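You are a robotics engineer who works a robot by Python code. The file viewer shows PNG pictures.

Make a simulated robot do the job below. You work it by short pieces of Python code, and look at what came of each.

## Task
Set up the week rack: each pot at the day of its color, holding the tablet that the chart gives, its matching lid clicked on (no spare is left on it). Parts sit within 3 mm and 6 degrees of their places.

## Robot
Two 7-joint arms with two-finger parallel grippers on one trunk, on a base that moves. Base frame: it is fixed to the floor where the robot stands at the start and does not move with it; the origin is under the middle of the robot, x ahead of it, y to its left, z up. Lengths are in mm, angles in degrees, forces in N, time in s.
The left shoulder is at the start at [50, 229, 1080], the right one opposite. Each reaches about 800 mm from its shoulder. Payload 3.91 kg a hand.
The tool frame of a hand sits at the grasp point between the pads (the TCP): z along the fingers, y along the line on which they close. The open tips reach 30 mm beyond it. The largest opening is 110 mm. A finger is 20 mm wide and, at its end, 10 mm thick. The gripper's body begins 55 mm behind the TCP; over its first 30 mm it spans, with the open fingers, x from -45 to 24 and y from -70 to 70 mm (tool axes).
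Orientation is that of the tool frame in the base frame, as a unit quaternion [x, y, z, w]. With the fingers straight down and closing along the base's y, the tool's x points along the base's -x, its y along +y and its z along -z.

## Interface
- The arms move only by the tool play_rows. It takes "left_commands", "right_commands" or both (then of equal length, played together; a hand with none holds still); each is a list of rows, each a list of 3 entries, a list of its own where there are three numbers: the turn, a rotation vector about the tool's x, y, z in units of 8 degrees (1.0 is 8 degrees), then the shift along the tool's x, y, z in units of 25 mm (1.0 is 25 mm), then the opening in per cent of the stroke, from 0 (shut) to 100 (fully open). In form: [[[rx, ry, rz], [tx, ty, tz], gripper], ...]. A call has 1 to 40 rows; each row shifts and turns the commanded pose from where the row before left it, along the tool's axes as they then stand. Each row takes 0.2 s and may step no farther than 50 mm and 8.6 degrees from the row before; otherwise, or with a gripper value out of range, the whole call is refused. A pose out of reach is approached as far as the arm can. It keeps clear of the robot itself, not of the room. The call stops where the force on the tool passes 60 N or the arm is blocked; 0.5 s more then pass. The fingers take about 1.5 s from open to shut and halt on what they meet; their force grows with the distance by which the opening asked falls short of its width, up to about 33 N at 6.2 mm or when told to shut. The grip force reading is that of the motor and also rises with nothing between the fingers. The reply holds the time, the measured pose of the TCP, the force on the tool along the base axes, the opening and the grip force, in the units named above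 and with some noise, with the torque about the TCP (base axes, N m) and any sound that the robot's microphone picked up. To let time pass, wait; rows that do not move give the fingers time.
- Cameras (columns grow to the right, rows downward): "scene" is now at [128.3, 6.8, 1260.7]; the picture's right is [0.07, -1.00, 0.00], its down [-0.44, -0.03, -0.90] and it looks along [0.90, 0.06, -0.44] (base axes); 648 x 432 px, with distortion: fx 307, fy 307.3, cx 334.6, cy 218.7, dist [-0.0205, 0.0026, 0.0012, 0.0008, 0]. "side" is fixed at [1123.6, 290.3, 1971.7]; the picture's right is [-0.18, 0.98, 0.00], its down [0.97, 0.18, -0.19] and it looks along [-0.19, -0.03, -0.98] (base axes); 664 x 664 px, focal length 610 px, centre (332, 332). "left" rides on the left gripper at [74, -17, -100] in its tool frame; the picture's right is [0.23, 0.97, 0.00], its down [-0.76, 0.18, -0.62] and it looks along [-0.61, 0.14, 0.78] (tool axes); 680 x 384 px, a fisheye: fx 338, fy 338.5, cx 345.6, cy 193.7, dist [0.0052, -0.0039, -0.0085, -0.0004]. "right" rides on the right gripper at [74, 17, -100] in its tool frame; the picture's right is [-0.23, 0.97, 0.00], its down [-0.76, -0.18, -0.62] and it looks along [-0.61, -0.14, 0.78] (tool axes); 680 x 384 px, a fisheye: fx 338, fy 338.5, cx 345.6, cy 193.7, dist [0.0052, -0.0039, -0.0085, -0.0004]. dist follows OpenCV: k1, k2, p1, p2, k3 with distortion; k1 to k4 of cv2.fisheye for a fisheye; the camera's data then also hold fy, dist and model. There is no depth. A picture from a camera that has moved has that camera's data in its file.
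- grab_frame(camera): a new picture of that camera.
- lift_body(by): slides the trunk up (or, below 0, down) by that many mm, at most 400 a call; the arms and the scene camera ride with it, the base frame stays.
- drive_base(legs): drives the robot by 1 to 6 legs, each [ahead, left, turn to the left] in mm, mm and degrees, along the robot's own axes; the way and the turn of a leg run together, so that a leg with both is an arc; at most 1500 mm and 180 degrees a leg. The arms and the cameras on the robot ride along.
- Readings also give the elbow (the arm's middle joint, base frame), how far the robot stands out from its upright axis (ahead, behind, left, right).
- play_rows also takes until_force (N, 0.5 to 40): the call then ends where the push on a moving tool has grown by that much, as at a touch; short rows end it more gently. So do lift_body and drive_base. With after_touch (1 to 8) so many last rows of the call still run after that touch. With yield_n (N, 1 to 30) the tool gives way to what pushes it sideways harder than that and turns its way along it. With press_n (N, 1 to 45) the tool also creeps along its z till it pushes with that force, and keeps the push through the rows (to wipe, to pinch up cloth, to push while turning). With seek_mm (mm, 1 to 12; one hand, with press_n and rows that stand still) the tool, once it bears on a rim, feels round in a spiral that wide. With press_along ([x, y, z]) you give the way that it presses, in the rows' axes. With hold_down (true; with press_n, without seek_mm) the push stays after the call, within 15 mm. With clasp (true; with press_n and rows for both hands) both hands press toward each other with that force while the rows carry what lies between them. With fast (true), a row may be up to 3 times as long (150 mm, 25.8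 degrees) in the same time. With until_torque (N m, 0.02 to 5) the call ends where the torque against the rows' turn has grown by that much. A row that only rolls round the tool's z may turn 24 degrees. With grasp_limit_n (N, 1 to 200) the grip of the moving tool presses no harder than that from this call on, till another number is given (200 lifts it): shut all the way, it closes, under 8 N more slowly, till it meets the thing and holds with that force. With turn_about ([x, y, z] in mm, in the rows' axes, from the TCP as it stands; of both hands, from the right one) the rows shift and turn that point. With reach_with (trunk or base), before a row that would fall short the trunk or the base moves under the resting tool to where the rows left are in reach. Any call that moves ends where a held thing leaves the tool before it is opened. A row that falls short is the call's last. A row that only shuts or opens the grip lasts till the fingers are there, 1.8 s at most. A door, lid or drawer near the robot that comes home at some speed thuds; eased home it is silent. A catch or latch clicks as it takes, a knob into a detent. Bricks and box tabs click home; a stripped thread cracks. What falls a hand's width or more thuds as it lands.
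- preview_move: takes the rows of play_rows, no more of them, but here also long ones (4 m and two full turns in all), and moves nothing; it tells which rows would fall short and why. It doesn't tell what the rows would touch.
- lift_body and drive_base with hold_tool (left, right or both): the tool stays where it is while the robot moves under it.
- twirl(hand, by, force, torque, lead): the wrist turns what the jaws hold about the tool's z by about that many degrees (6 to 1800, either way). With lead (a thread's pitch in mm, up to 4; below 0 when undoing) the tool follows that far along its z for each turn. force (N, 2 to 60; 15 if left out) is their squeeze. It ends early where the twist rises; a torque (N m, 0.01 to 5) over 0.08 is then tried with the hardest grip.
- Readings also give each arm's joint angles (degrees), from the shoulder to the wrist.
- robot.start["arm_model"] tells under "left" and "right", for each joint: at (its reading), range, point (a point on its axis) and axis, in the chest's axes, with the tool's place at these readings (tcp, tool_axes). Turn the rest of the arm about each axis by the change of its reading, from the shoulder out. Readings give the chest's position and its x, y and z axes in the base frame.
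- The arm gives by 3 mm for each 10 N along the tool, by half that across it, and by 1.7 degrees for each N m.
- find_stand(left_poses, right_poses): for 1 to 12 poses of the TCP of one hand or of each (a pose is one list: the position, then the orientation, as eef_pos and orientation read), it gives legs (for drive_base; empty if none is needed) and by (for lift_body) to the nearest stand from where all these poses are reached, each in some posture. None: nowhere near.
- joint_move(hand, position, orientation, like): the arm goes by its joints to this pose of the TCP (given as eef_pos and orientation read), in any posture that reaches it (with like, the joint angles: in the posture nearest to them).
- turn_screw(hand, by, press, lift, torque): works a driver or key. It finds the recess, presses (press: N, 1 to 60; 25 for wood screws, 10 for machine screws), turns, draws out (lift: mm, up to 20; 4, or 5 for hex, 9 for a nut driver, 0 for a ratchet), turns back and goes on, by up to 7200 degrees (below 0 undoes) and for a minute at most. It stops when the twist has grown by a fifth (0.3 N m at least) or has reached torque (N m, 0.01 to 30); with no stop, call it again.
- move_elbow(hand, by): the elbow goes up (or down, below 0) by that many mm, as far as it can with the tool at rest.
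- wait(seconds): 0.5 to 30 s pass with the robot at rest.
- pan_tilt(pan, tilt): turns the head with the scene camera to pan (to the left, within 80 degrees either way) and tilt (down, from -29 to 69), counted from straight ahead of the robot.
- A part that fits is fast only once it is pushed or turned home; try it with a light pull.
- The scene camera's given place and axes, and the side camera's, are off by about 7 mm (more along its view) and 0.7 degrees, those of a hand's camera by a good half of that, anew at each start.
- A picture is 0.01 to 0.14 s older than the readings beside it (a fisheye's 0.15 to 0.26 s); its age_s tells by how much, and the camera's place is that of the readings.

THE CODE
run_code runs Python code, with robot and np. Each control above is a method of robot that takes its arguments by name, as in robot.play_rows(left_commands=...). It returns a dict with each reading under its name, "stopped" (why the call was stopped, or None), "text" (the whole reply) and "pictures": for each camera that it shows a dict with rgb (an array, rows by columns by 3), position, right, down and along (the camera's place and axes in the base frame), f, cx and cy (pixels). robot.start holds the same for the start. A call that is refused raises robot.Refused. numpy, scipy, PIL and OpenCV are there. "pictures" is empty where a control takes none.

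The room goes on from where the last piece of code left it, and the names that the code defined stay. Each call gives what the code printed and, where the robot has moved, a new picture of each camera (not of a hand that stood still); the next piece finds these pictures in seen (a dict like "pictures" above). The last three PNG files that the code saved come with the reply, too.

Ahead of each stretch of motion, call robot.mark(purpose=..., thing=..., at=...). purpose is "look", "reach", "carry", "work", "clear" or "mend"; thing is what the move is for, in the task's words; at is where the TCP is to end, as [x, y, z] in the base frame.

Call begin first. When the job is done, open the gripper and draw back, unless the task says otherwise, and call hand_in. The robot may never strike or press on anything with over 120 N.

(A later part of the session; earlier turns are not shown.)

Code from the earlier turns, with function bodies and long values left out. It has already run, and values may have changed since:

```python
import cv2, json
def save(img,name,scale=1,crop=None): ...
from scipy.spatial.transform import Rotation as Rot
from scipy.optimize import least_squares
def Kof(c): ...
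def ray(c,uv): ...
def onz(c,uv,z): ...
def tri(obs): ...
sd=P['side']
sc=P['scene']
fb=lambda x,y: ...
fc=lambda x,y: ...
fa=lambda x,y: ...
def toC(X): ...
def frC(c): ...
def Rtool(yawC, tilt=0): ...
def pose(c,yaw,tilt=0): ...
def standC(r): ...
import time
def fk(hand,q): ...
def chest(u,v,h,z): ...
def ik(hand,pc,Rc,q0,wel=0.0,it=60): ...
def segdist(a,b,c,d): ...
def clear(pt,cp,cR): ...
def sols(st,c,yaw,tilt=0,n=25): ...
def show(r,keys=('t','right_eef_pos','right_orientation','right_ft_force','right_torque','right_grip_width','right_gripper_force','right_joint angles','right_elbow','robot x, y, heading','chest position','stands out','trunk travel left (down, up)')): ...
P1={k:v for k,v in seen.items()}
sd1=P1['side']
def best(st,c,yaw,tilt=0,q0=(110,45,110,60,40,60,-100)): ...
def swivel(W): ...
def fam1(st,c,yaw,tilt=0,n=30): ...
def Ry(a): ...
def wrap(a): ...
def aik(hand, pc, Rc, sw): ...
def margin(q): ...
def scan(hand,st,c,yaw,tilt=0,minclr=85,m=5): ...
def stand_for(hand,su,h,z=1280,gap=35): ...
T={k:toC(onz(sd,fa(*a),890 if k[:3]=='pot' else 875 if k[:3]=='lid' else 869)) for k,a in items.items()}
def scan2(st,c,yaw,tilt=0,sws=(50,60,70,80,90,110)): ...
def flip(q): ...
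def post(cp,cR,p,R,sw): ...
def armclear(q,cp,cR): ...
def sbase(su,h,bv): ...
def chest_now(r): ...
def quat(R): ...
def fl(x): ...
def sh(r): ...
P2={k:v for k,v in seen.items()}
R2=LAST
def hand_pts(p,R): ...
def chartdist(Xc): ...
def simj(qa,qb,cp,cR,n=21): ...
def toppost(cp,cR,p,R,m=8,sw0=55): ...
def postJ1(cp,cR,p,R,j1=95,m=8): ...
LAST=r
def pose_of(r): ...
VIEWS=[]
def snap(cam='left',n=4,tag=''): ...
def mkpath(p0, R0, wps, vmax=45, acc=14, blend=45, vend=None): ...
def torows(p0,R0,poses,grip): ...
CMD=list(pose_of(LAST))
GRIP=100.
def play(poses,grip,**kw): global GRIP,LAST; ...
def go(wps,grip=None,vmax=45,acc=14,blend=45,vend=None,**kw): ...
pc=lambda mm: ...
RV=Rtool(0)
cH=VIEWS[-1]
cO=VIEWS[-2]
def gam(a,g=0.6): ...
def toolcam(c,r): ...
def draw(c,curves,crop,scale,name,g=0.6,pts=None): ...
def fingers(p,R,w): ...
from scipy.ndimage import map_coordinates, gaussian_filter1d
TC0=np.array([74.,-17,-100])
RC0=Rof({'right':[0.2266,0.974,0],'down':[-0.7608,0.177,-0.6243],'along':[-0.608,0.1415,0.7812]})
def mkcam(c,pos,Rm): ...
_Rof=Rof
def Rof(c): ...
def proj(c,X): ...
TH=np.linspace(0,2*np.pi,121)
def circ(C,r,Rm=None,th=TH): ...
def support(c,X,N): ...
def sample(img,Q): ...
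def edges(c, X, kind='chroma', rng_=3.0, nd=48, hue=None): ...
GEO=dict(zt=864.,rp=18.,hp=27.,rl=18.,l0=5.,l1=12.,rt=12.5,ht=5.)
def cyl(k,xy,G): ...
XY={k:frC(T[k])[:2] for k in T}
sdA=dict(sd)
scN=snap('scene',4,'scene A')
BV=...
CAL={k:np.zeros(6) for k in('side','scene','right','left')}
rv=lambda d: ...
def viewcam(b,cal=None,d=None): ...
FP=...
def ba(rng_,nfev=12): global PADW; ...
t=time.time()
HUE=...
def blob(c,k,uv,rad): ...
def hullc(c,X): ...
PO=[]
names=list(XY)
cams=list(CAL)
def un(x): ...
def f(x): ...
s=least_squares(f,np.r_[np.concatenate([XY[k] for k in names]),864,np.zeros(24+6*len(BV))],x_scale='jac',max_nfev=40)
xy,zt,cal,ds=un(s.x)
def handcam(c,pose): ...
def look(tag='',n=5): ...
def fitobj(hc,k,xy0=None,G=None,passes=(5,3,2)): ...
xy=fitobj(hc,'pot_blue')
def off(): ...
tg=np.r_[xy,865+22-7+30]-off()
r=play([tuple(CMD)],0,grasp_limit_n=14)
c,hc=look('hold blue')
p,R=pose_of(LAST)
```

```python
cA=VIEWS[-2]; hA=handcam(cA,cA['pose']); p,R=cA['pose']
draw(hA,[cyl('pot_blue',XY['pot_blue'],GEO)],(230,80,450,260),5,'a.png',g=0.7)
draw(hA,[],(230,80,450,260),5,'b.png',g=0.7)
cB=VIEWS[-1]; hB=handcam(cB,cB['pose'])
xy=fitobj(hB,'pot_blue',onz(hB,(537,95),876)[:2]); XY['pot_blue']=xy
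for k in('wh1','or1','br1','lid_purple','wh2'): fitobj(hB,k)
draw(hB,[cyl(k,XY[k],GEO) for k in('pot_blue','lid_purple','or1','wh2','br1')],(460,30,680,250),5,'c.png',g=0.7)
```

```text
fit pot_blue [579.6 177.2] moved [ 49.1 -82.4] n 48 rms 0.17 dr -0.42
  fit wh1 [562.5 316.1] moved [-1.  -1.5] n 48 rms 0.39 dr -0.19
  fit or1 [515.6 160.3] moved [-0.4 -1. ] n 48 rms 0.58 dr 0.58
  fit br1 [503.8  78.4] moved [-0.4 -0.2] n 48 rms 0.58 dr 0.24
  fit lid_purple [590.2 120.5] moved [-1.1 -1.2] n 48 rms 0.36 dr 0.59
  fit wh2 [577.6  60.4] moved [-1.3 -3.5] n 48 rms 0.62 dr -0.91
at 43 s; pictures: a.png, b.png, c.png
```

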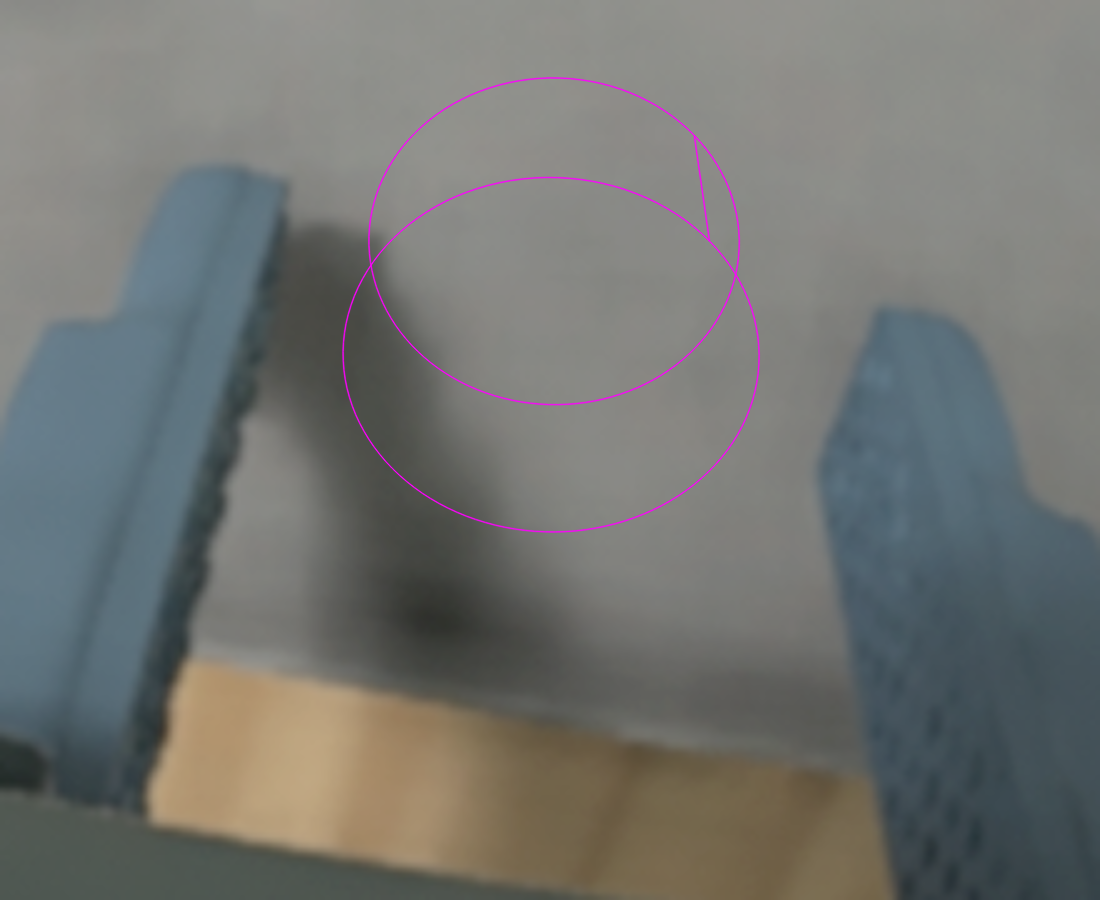

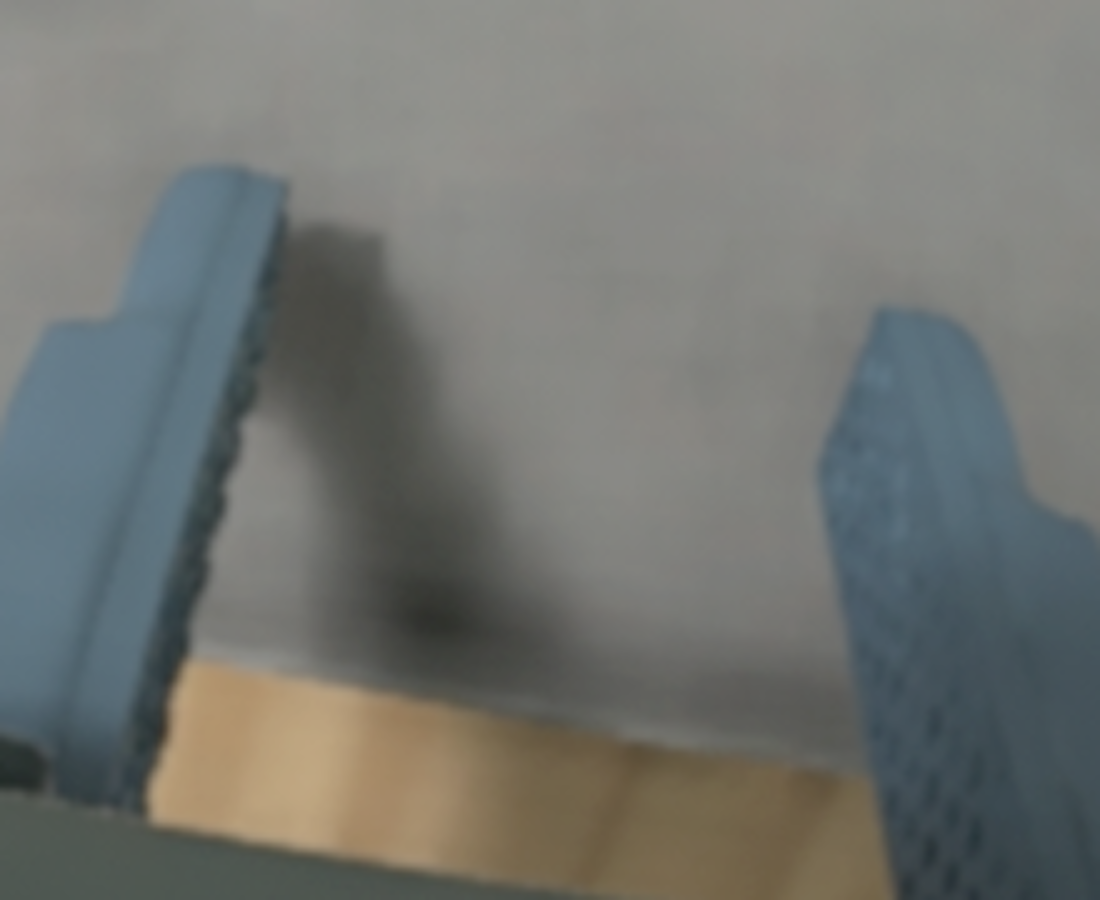

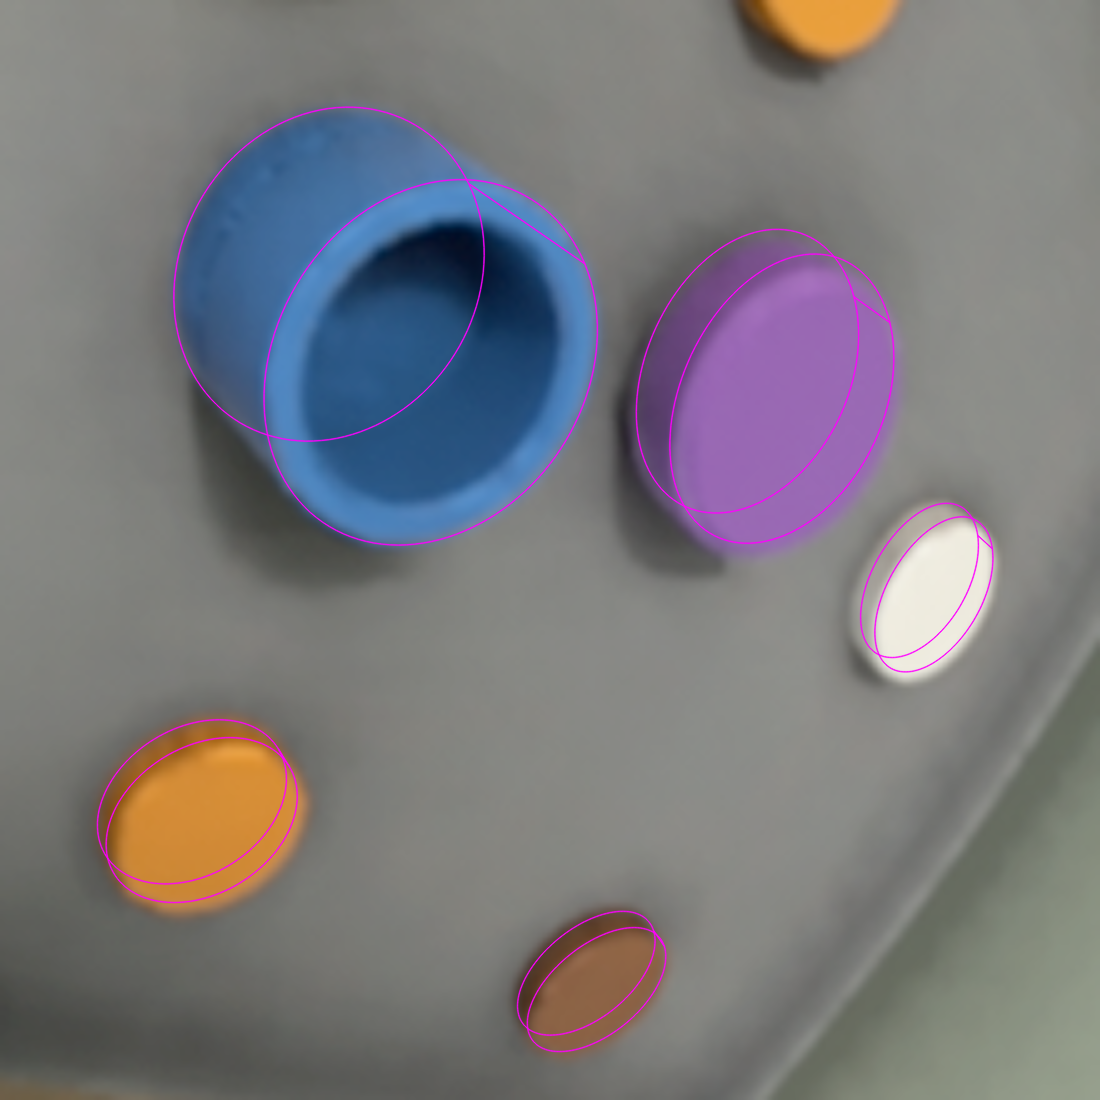

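```python
save(gam(cA['rgb'],.8),'a.png',2)
print(cA['r']['text'], cA['age_s'], cA['r']['taken'])
ps=mkpath(frC([533,250,970]),RV,[(tg,RV)],25,8,45,5); print([toC(p) for p,_ in ps]); print(np.round(np.array([r_[1] for r_ in torows(frC([533,250,970]),RV,ps,47)]),3).tolist())
print(LAST.keys())
```

```text
taken 0.16 
[array([532.9, 251. , 963.5]), array([532.6, 253.1, 950.5]), array([532.2, 255.7, 934.2]), array([531.9, 257.7, 922. ]), array([531.8, 259. , 913.9]), array([531.7, 259.6, 909.8])]
[[-0.006, -0.042, 0.26], [-0.012, -0.083, 0.521], [-0.014, -0.104, 0.651], [-0.011, -0.078, 0.488], [-0.007, -0.052, 0.325], [-0.004, -0.026, 0.163]]
dict_keys(['stopped', 'text', 't', 'left_eef_pos', 'left_orientation', 'left_ft_force', 'left_mean force', 'left_torque', 'left_grip_width', 'left_gripper_force', 'left_joint angles', 'left_elbow', 'right_eef_pos', 'right_orientation', 'right_ft_force', 'right_mean force', 'right_torque', 'right_grip_width', 'right_gripper_force', 'right_joint angles', 'right_elbow', "left joints allow a turn about the tool's z of", 'trunk travel left (down, up)', 'robot x, y, heading', 'stands out', 'chest position', 'chest axes', 'head pan, tilt', 'stops so far', 'pictures'])
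at 43 s; pictures: a.png
```

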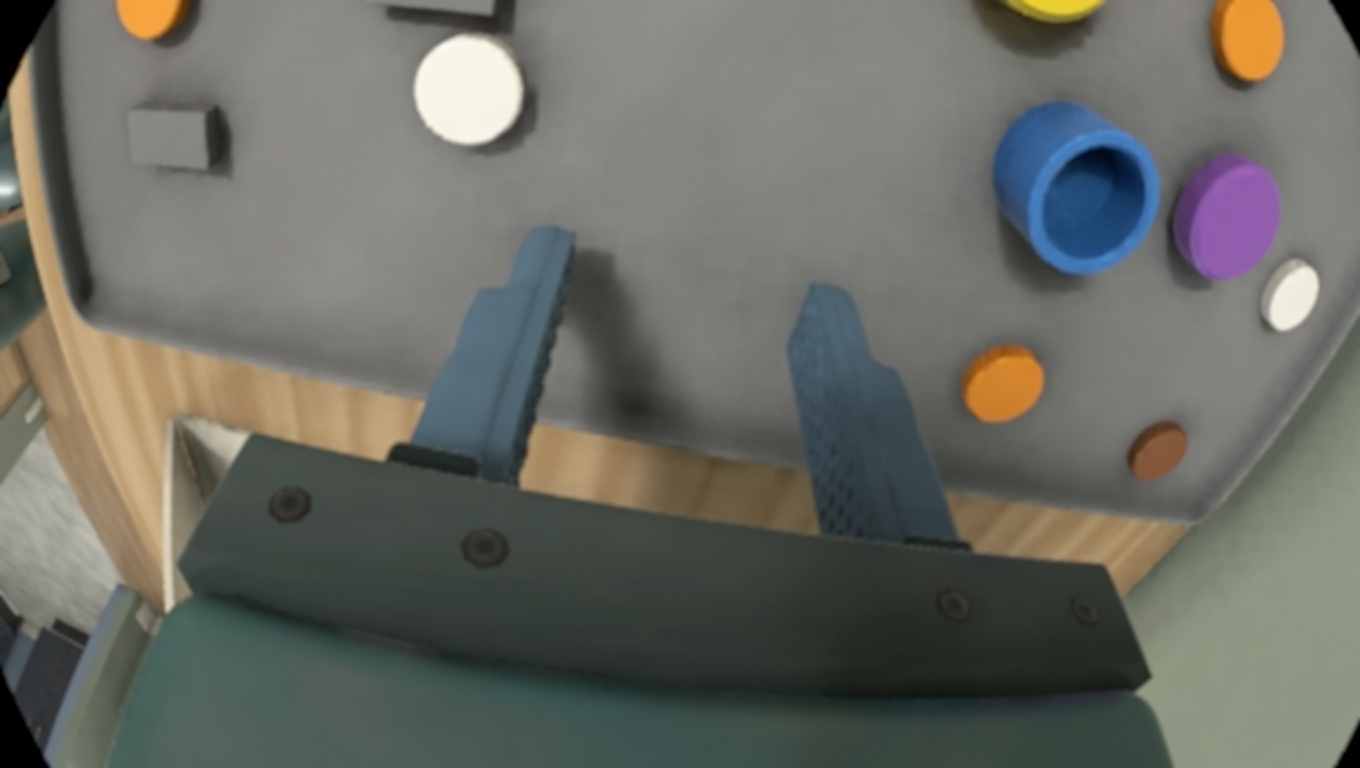

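```python
HIST=[]
_play=play
def play(poses,grip,**kw):
    r=_play(poses,grip,**kw); HIST.append({k:v for k,v in r.items() if k!='pictures'})
    extra=[l for l in r['text'].split('\n') if l.split(':')[0] not in ('t','trunk travel left (down, up)','robot x, y, heading','stands out','chest position','chest axes','head pan, tilt','stops so far',"left joints allow a turn about the tool's z of") and not l.startswith('right_') and not (l.startswith('left_') and not l.startswith('left_mean'))]
    if extra: print('   >>',extra)
    return r
def fitobj(hc,k,xy0=None,G=None,passes=(5,3,2),pr=True):
    G=G or GEO; xy=np.array(XY[k] if xy0 is None else xy0,float)
    if xy0 is None:
        uv,rad=hullc(hc,cyl(k,xy,G)); m=blob(hc,k,uv,rad)
        if m is None: print('  NOT FOUND',k); return None
        zc=G['zt']+(11 if k[:3]=='pot' else 8 if k[:3]=='lid' else 2); xy=xy+onz(hc,m,zc)[:2]-onz(hc,uv,zc)[:2]
    for rg in passes:
        N,Q,st,_,_=edges(hc,cyl(k,xy,G),'bright' if k[:2]=='wh' else 'chroma',rg,48); m=st>0.3*np.median(st); N,Q=N[m],Q[m]
        s=least_squares(lambda x:support(hc,cyl(k,x[:2],G),N)[1]+x[2]-(N*Q).sum(1),[*xy,0],loss='soft_l1',f_scale=.4); xy=s.x[:2]
    if pr: print('  fit',k,toC([*xy,0])[:2],'moved',toC([*xy,0])[:2]-toC([*XY[k],0])[:2],'n',len(N),'rms %.2f dr %.2f st %.0f'%(np.sqrt(np.mean(s.fun**2)),s.x[2],np.median(st)))
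    return xy
def intool(xy,z):
    p,R=pose_of(LAST); return R.T@(np.r_[xy,z]-p)
tg=toC(np.r_[XY['pot_blue'],865+22-8+30]-off()); cur=toC(CMD[0]); print(tg)
robot.mark(purpose='mend',thing='blue pot',at=fl(frC(tg)))
r=go([([cur[0]+5,cur[1]-8,945],RV),([tg[0],tg[1],950],RV),(tg,RV)],pc(54),vmax=30,acc=10,vend=5,blend=22)
c,hc=look('at blue 2'); xy=fitobj(hc,'pot_blue'); print(intool(xy,887))
draw(hc,[cyl('pot_blue',xy,GEO)],(230,80,450,260),4,'a.png',g=.7)
```

```text
[580.4 178.7 908.3]
t 45.0 stop None C [580.  179.4 908.4] yaw 0.0 z-axis uv [0.03, 0.11] F [0.0, 0.2, -0.9] Tq [-0.05, -0.04, 0.01] w 54.5 gf 0.0
   q [  80.   91. -115.   93.   88.  -56.  -42.] sw 64 clr 184 chest [ 412.   783.8 1279.9] []
   rows 9 err [-0.4  0.7  0.1] [0.11, 0.03, -0.02]
  fit pot_blue [582.8 179.4] moved [3.2 2.2] n 48 rms 0.16 dr -1.37 st 20
[ 2.8  0.  21.4]
at 45 s; pictures: scene, left, side, a.png
```

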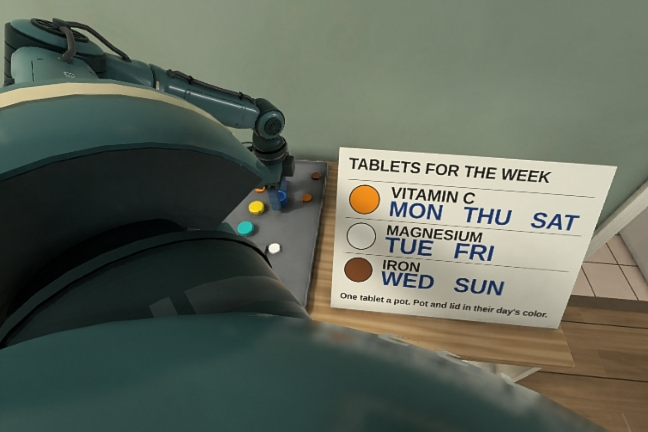

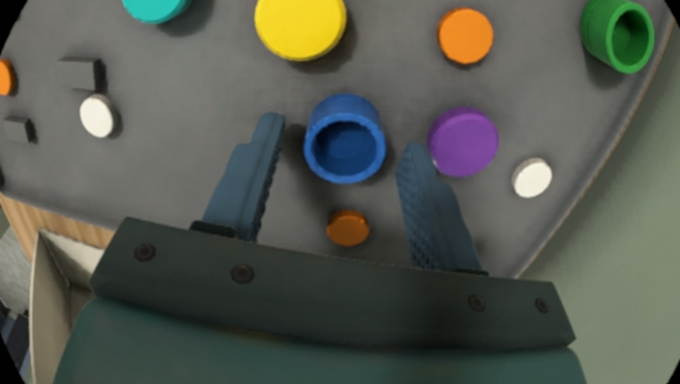

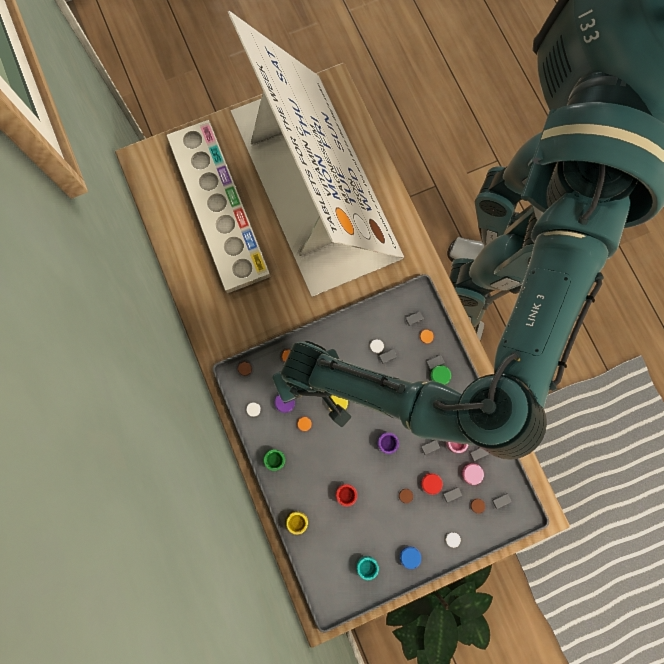

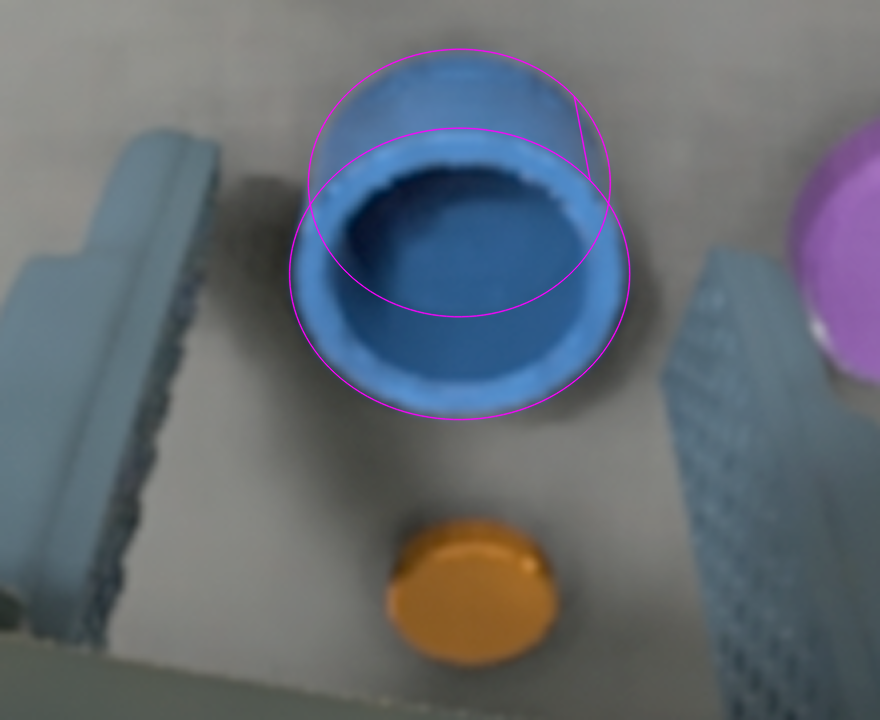

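```python
cC=VIEWS[-1]
XY['pot_blue0']=frC([530.6,259.6,0])[:2]; XY['pot_blue']=xy
for b in BV: b['names']=['pot_blue0' if k=='pot_blue' else k for k in b['names']]
BV.append(dict(c=cA,cam='left',pose=cA['pose'],names=['pot_blue','wh1','or1','br1','lid_purple','wh2','or2'],d=np.zeros(6)))
BV.append(dict(c=cB,cam='left',pose=cB['pose'],names=['pot_blue','wh1','or1','br1','lid_purple','wh2'],d=np.zeros(6)))
BV.append(dict(c=cC,cam='left',pose=cC['pose'],names=['pot_blue','wh1','or1','lid_purple','wh2','or2','lid_yellow','pot_green'],d=np.zeros(6)))
ba(7,6); ba(3,6); ba(2,6)
for b in BV[6:]: print(np.round(b['d'],2).tolist())
draw(viewcam(BV[-1]),[cyl(k,XY[k],GEO) for k in BV[-1]['names']],(240,0,680,260),3,'a.png',g=.7)
draw(viewcam(BV[-3]),[cyl(k,XY[k],GEO) for k in BV[-3]['names']],(190,0,680,260),3,'b.png',g=.7)
```

```text
rms/view [0.35, 0.23, 0.45, 0.23, 0.56, 0.56, 0.47, 0.38, 0.71, 0.97, 1.05, 0.89] fing [ 0.3  0.3 -1.9 -0.8  0.2  1.2  0.6 -0.3  0.   0.3  0.7 -0.6]
{'zt': (np.float64(863.68), np.float64(0.59)), 'rp': (np.float64(17.93), np.float64(0.06)), 'hp': (np.float64(21.44), np.float64(0.17)), 'rl': (np.float64(17.59), np.float64(0.07)), 'l0': (np.float64(4.07), np.float64(0.19)), 'l1': (np.float64(11.75), np.float64(0.18)), 'rt': (np.float64(12.23), np.float64(0.05)), 'ht': (np.float64(3.5), np.float64(0.15))} 9.24207015259626 {'side': np.float64(0.016960081599315016), 'scene': np.float64(-0.19006678597221624), 'right': np.float64(-0.10762386970410787), 'left': np.float64(-0.08285843346083409)}
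{'side': [-1.65, 2.91, -6.84, 0.22, 0.54, 0.41], 'scene': [1.21, 5.81, -0.63, -0.01, -0.05, -0.1], 'right': [-2.86, -1.89, 6.92, -0.06, -0.07, 0.12], 'left': [1.27, -0.21, -0.41, -0.08, 0.42, -0.31]} sig left [0.36, 0.27, 0.49, 0.08, 0.08, 0.08]
rms/view [0.41, 0.24, 0.22, 0.23, 0.39, 0.34, 0.34, 0.37, 0.51, 0.8, 0.8, 0.84] fing [ 0.3  0.3 -1.9 -0.7  0.2  1.2  0.6 -0.3  0.1  0.3  0.7 -0.6]
{'zt': (np.float64(863.71), np.float64(0.59)), 'rp': (np.float64(18.09), np.float64(0.06)), 'hp': (np.float64(21.3), np.float64(0.17)), 'rl': (np.float64(17.73), np.float64(0.07)), 'l0': (np.float64(4.0), np.float64(0.18)), 'l1': (np.float64(11.66), np.float64(0.18)), 'rt': (np.float64(12.37), np.float64(0.05)), 'ht': (np.float64(3.35), np.float64(0.15))} 9.232903535024878 {'side': np.float64(-0.057262538620852864), 'scene': np.float64(-0.23027551209869979), 'right': np.float64(-0.15887808162532813), 'left': np.float64(-0.17800374317154294)}
{'side': [-1.76, 2.68, -7.49, 0.21, 0.54, 0.41], 'scene': [1.23, 5.41, -0.91, -0.05, -0.05, -0.1], 'right': [-2.65, -1.59, 6.94, -0.04, -0.08, 0.12], 'left': [1.2, -0.3, -0.39, -0.07, 0.45, -0.31]} sig left [0.36, 0.27, 0.49, 0.08, 0.08, 0.08]
rms/view [0.36, 0.23, 0.22, 0.23, 0.29, 0.31, 0.36, 0.34, 0.54, 0.62, 0.55, 0.6] fing [ 0.3  0.3 -1.9 -0.7  0.2  1.2  0.6 -0.3  0.   0.4  0.7 -0.6]
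{'zt': (np.float64(863.25), np.float64(0.59)), 'rp': (np.float64(18.09), np.float64(0.06)), 'hp': (np.float64(21.68), np.float64(0.17)), 'rl': (np.float64(17.78), np.float64(0.07)), 'l0': (np.float64(4.36), np.float64(0.18)), 'l1': (np.float64(12.06), np.float64(0.18)), 'rt': (np.float64(12.34), np.float64(0.05)), 'ht': (np.float64(4.03), np.float64(0.16))} 9.230547172244867 {'side': np.float64(-0.06551155248895543), 'scene': np.float64(-0.2678520794917552), 'right': np.float64(-0.19625210998480014), 'left': np.float64(-0.21221210662691606)}
{'side': [-2.2, 2.72, -7.4, 0.21, 0.56, 0.4], 'scene': [1.5, 5.23, -0.89, -0.07, -0.07, -0.1], 'right': [-2.52, -1.78, 6.89, -0.05, -0.08, 0.11], 'left': [1.25, -0.31, -0.38, -0.08, 0.45, -0.33]} sig left [0.36, 0.27, 0.49, 0.07, 0.08, 0.08]
[0.27, 0.39, -1.06, -0.08, 0.23, 0.07]
[-0.28, -0.15, -0.14, -0.07, -0.02, -0.07]
[0.3, -0.95, -0.17, -0.07, -0.01, 0.01]
[-0.49, 1.24, 0.3, 0.16, -0.1, -0.01]
[0.2, 1.01, -0.36, 0.04, -0.13, -0.01]
[0.15, -1.5, 1.55, 0.01, 0.04, -0.05]
at 45 s; pictures: a.png, b.png
```

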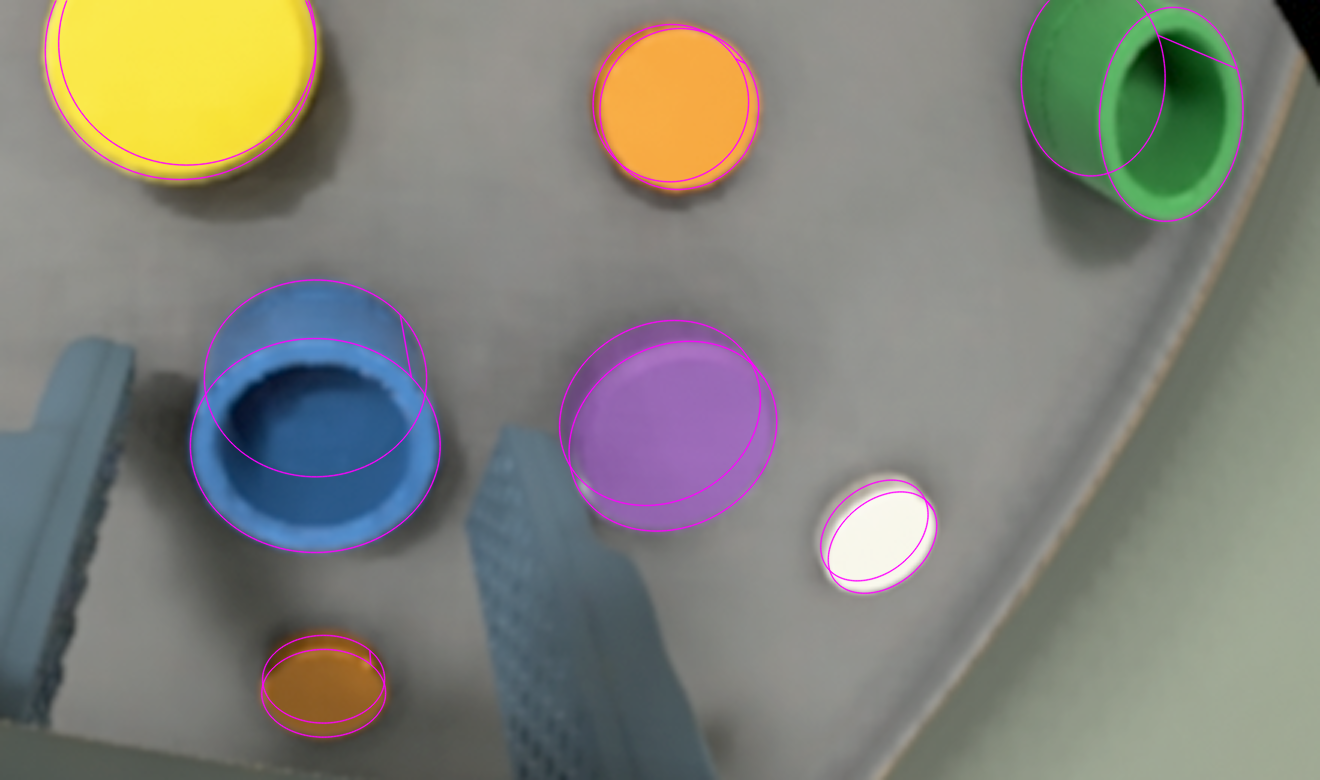

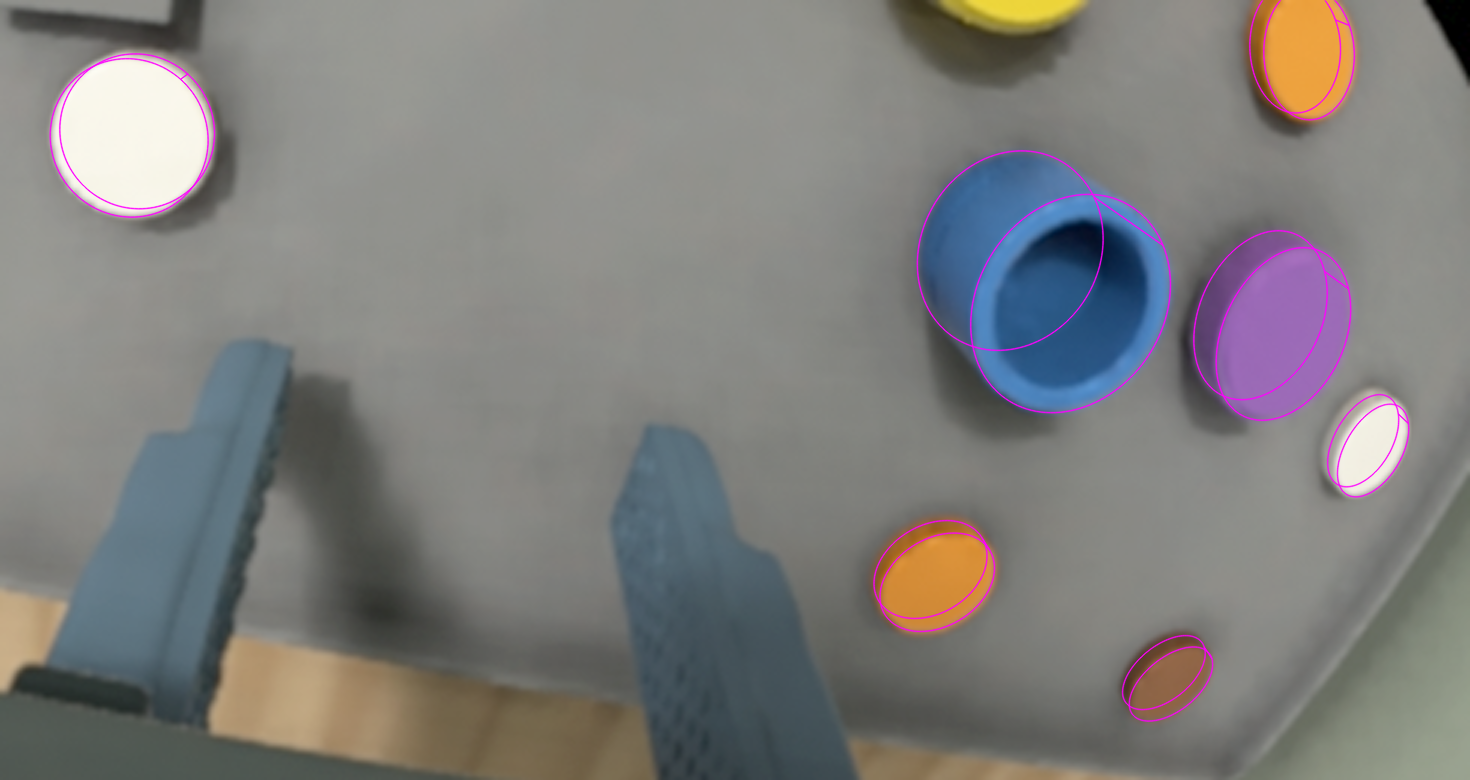

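```python
print(intool(XY['pot_blue'],885))
robot.mark(purpose='reach',thing='blue pot',at=fl(CMD[0]))
r=play([tuple(CMD)],0,grasp_limit_n=14)
c,hc=look('hold blue 2'); xy=fitobj(hc,'pot_blue',XY['pot_blue']); print(intool(xy,885))
for k in('or2','lid_purple','wh1','or1'): fitobj(hc,k)
draw(hc,[cyl('pot_blue',xy,GEO)],(270,80,420,210),8,'a.png',g=.7)
```

```text
[ 0.2  1.9 23.4]
t 46.6 stop None C [580.  179.4 908.5] yaw 0.0 z-axis uv [-0.08, 0.14] F [-0.4, -1.1, -0.1] Tq [-0.02, 0.02, 0.04] w 34.4 gf 11.9
   q [  80.   91. -115.   93.   88.  -56.  -42.] sw 64 clr 184 chest [ 412.1  783.9 1279.9] []
   rows 1 err [-0.4  0.7  0.2] [0.14, -0.08, -0.02]
   >> ['left_mean force: [0.01, 0.03, -0.05]']
  fit pot_blue [579.8 179.2] moved [-0.5  1.7] n 45 rms 0.31 dr -0.34 st 11
[-0.2  0.3 23.5]
  fit or2 [640.  138.3] moved [-0.1  0.4] n 48 rms 0.27 dr 0.38 st 31
  fit lid_purple [590.7 121.1] moved [-0.5  0.3] n 48 rms 0.41 dr 0.27 st 11
  fit wh1 [561.2 320.2] moved [-1.4  2.8] n 47 rms 0.60 dr -1.28 st 45
  fit or1 [515.1 160.8] moved [-0.6  0.5] n 46 rms 0.62 dr 0.50 st 15
at 47 s; pictures: scene, left, side, a.png
```

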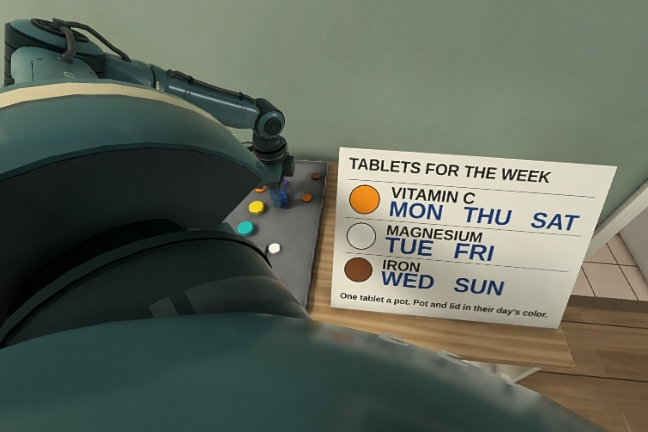

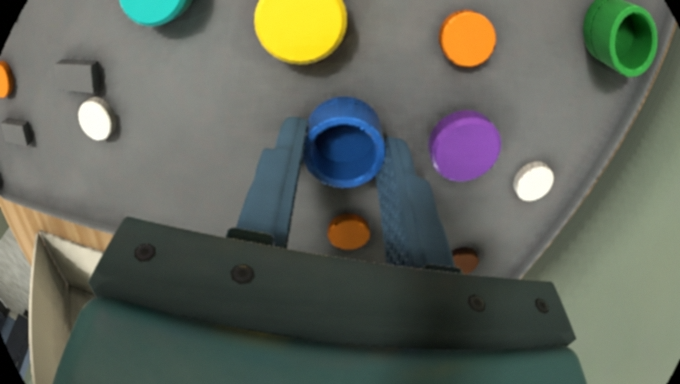

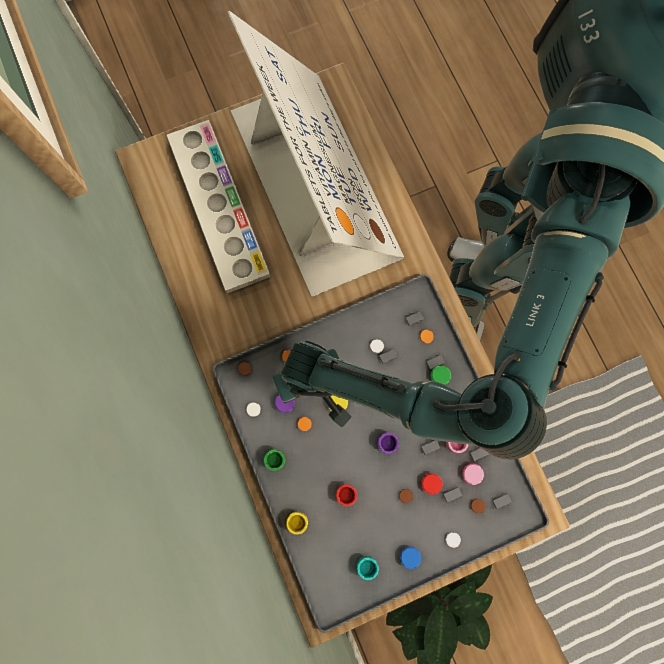

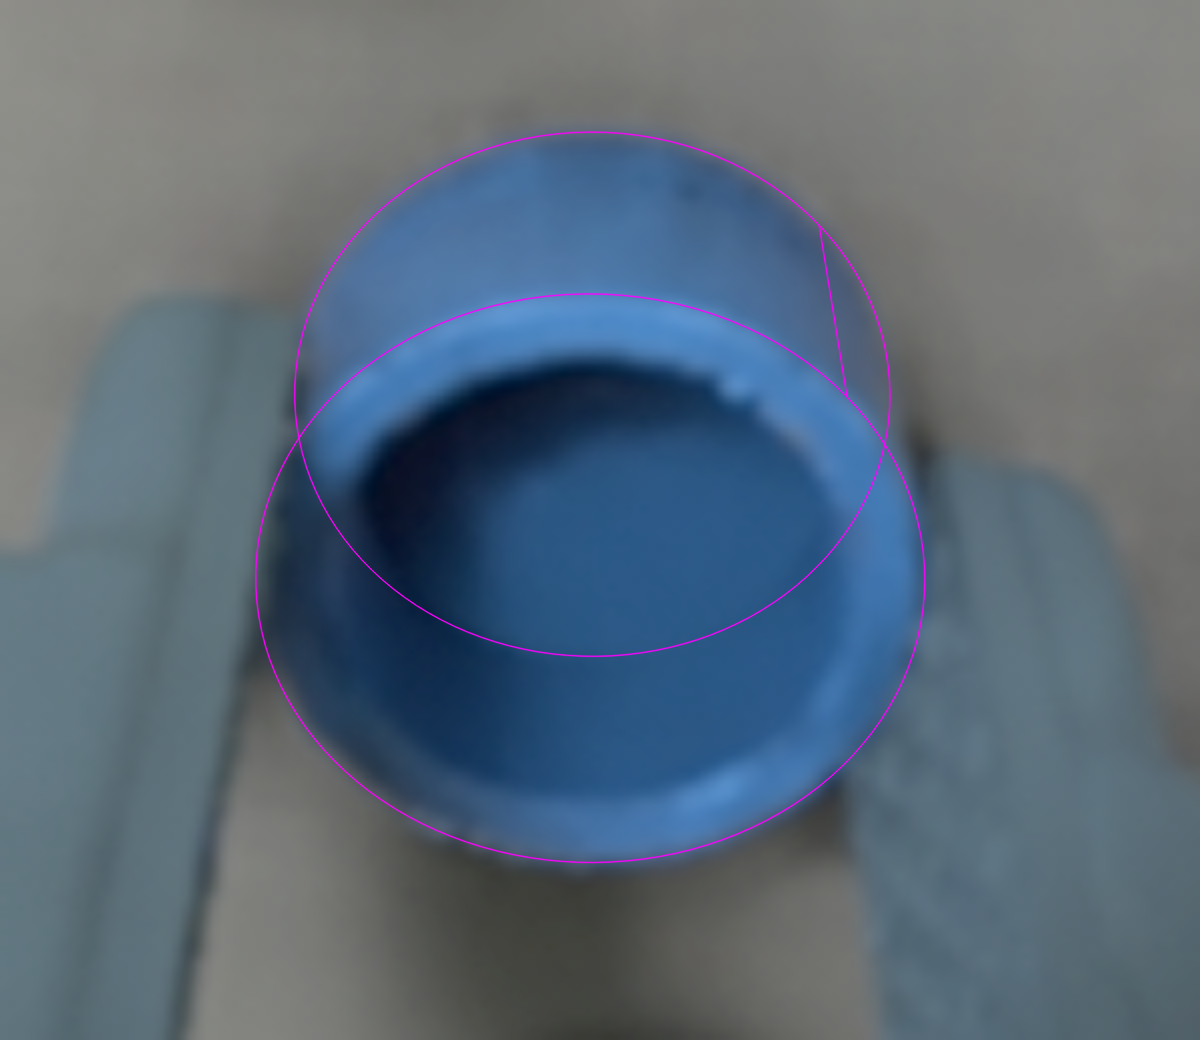

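```python
BV[-1]=dict(c=c,cam='left',pose=c['pose'],names=['wh1','or1','lid_purple','wh2','or2','lid_yellow','pot_green'],d=np.zeros(6))
DAYS=['MON','TUE','WED','THU','FRI','SAT','SUN']
sdc=viewcam(BV[0]); sc0=viewcam(dict(c=sc,cam='scene',d=np.zeros(6)))
def holes(x):
    u,v,a,sp,z,rh=x[:6]; return {d:frC([u-i*sp*np.cos(np.radians(a)),v-i*sp*np.sin(np.radians(a)),z]) for i,d in enumerate(DAYS)}
a=toC(onz(sdc,fb(408,1073),879)); b=toC(onz(sdc,fb(210,559),879)); print(a,b)
RX=np.array([a[0],a[1],np.degrees(np.arctan2(a[1]-b[1],a[0]-b[0])),np.linalg.norm(a-b)/6,879,18.5])
for it in range(3):
    ob=[]
    for cam,ds in((sdc,DAYS),(sc0,DAYS[2:])):
        for d in ds:
            N,Q,st,_,_=edges(cam,circ(holes(RX)[d],RX[5]),'dark',2.5 if it==0 else 1.5,24); m=st>.4*np.median(st); ob.append((cam,d,N[m],(N*Q).sum(1)[m]))
    s=least_squares(lambda x:np.concatenate([support(cm,circ(holes(x)[d],x[5]),N)[1]-m for cm,d,N,m in ob]),RX,loss='soft_l1',f_scale=.3); RX=s.x; print(np.round(RX,2).tolist(),np.sqrt(np.mean(s.fun**2)))
HO=holes(RX); print({d:np.round(toC(HO[d]),1).tolist() for d in DAYS})
h=toC(HO['TUE']); cur=toC(CMD[0])
def still(n): return [(CMD[0],CMD[1])]*n
def go(wps,grip=None,vmax=45,acc=14,blend=45,vend=None,hold=0,**kw):
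    ps=mkpath(CMD[0],CMD[1],[(frC(w[0]),w[1]) for w in wps],vmax,acc,blend,vend); ps=ps+[ps[-1]]*hold
    return play(ps,GRIP if grip is None else grip,**kw)
robot.mark(purpose='carry',thing='blue pot',at=fl(frC([h[0],h[1],913])))
r=go([([cur[0],cur[1],965],RV),([450,h[1],975],RV),([h[0],h[1],972],RV)],vend=8,hold=1,blend=35)
c,hc=look('hover TUE'); draw(hc,[circ(HO[d],RX[5]) for d in DAYS],(170,0,530,270),4,'a.png',g=.9)
```

```text
[328.5 145.4 879. ] [ 47.1 155.9 879. ]
[328.32, 145.68, -2.01, 47.05, 878.04, 18.66] 0.20827731965533555
[328.3, 145.68, -2.0, 47.05, 878.01, 18.68] 0.20518277928107215
[328.3, 145.68, -2.0, 47.05, 878.01, 18.68] 0.20523083567974196
{'MON': [328.3, 145.7, 878.0], 'TUE': [281.3, 147.3, 878.0], 'WED': [234.3, 149.0, 878.0], 'THU': [187.2, 150.6, 878.0], 'FRI': [140.2, 152.3, 878.0], 'SAT': [93.2, 153.9, 878.0], 'SUN': [46.2, 155.5, 878.0]}
t 49.5 stop None C [283.3 146.9 973.7] yaw 0.0 z-axis uv [-0.08, 0.14] F [-0.3, 0.2, -0.2] Tq [-0.01, 0.0, 0.01] w 34.4 gf 11.9
   q [  84.   48. -103.   70.   93.  -73.  -23.] sw 78 clr 107 chest [ 411.4  783.7 1277.3] []
   rows 13 err [ 2.  -0.4  1.7] [0.14, -0.08, -0.02]
at 50 s; pictures: scene, left, side, a.png
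```

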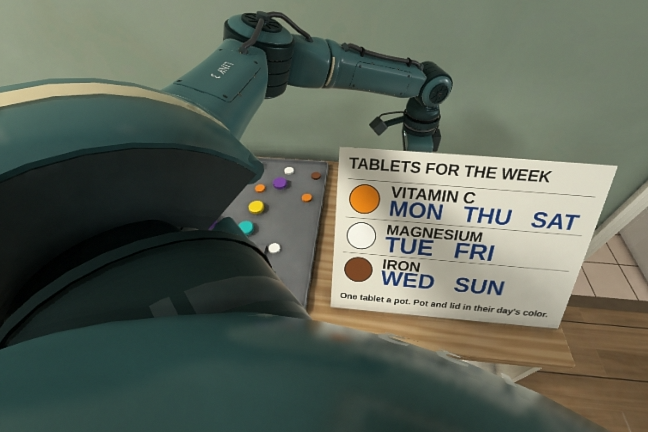

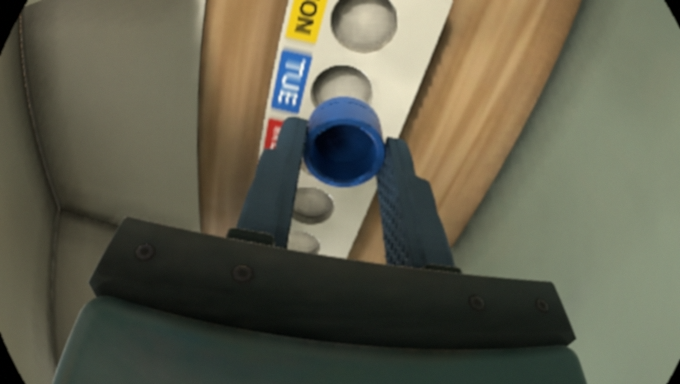

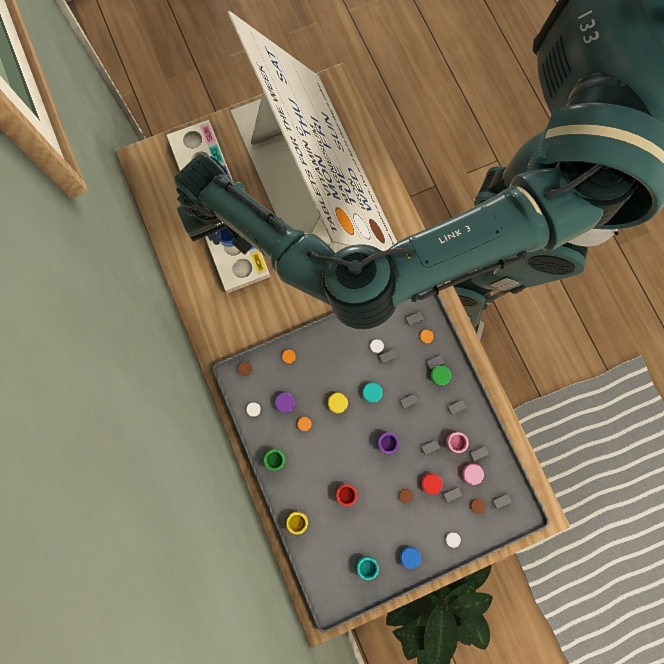

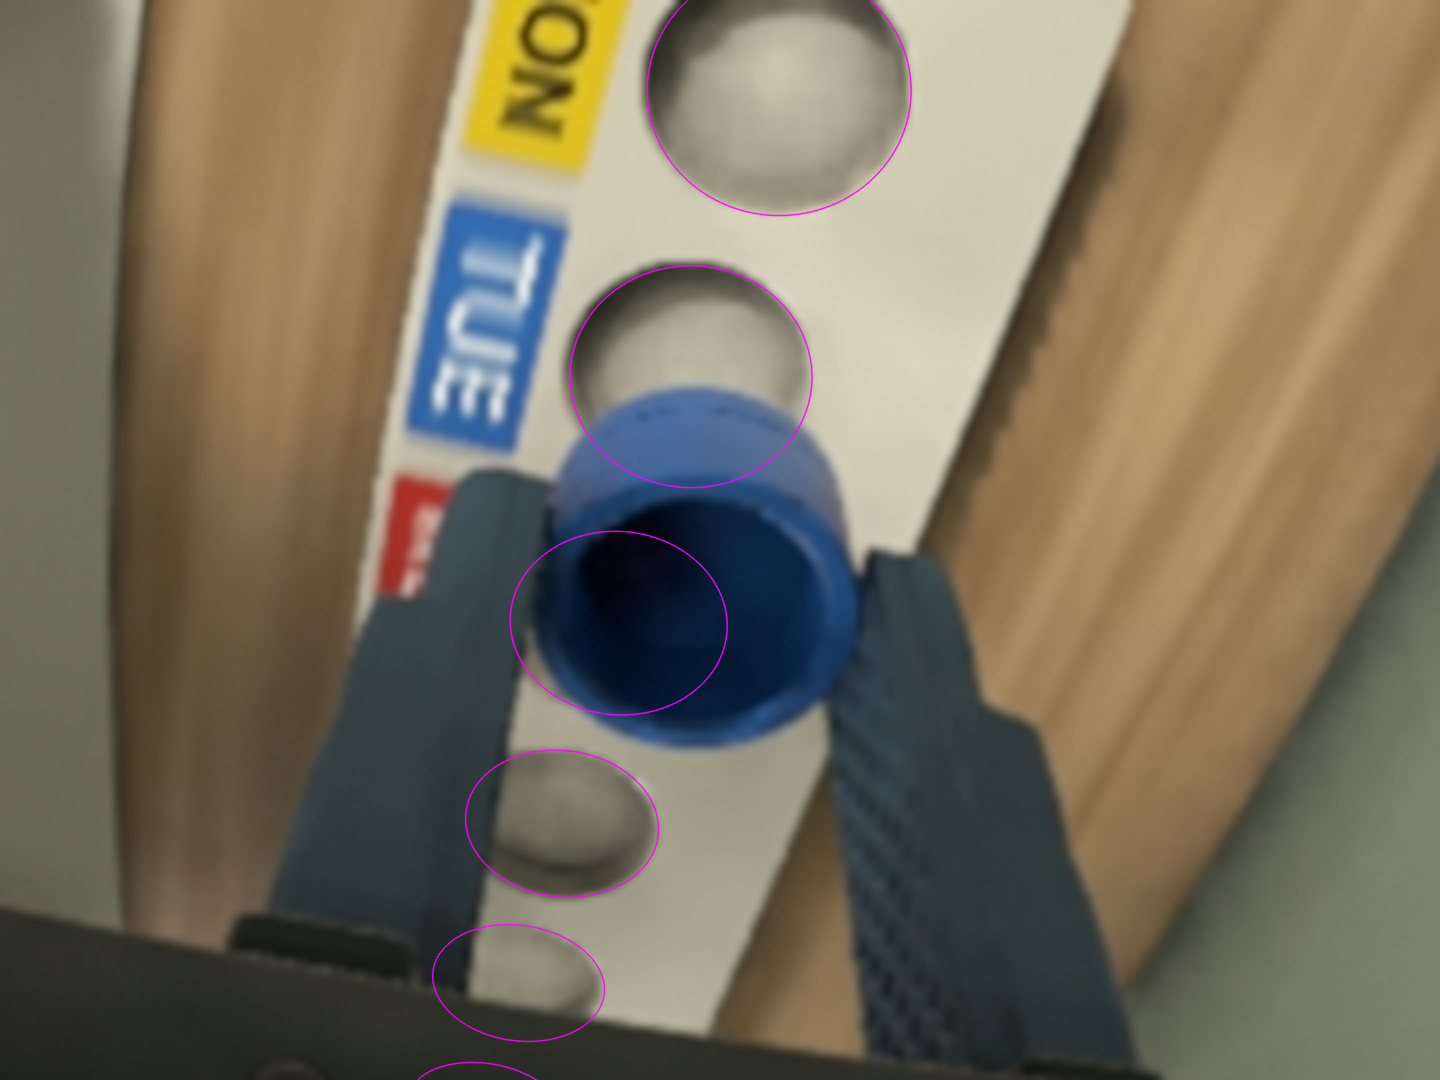

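```python
def rackmask(c):
    hsv=cv2.cvtColor(cv2.GaussianBlur(c['rgb'],(0,0),0.8),cv2.COLOR_RGB2HSV); a=c['rgb'].astype(int)
    m=((hsv[...,1]>85)|(a[...,2]>a[...,0]+4)|(hsv[...,2]<45)).astype(np.uint8)
    return cv2.dilate(m,np.ones((5,5),np.uint8))>0
def fitrack(hc,days,free=(0,1),passes=(4,2.5),dbg=None):
    x=RX.copy(); M=rackmask(hc)
    for rg in passes:
        ob=[]
        for d in days:
            N,Q,st,_,_=edges(hc,circ(holes(x)[d],x[5]),'dark',rg,72)
            if not len(N): continue
            m=(st>3.5)&~M[Q[:,1].round().astype(int),Q[:,0].round().astype(int)]
            if m.sum()>3: ob.append((d,N[m],Q[m]))
        def f(y):
            z=x.copy(); z[list(free)]=y; H=holes(z); return np.concatenate([support(hc,circ(H[d],z[5]),N)[1]-(N*Q).sum(1) for d,N,Q in ob])
        s=least_squares(f,x[list(free)],loss='soft_l1',f_scale=.3); x[list(free)]=s.x
    print('  rack',np.round(x,2).tolist(),'rms %.2f'%np.sqrt(np.mean(s.fun**2)),[(d,len(N)) for d,N,Q in ob])
    if dbg: draw(hc,[circ(holes(x)[d],x[5]) for d in days],(250,0,440,260),5,dbg,g=.9,pts=np.concatenate([Q for _,_,Q in ob]))
    return x
x=fitrack(hc,['MON','TUE','THU','FRI']); x=fitrack(hc,['MON','TUE','THU','FRI'],(0,1,2,4,5),dbg='a.png')
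```

```text
rack [328.59, 146.39, -2.0, 47.05, 878.01, 18.68] rms 0.47 [('MON', 47), ('TUE', 38), ('THU', 47), ('FRI', 27)]
  rack [328.99, 146.33, -2.19, 47.05, 878.93, 18.8] rms 0.22 [('MON', 47), ('TUE', 38), ('THU', 47), ('FRI', 26)]
at 50 s; pictures: a.png
```

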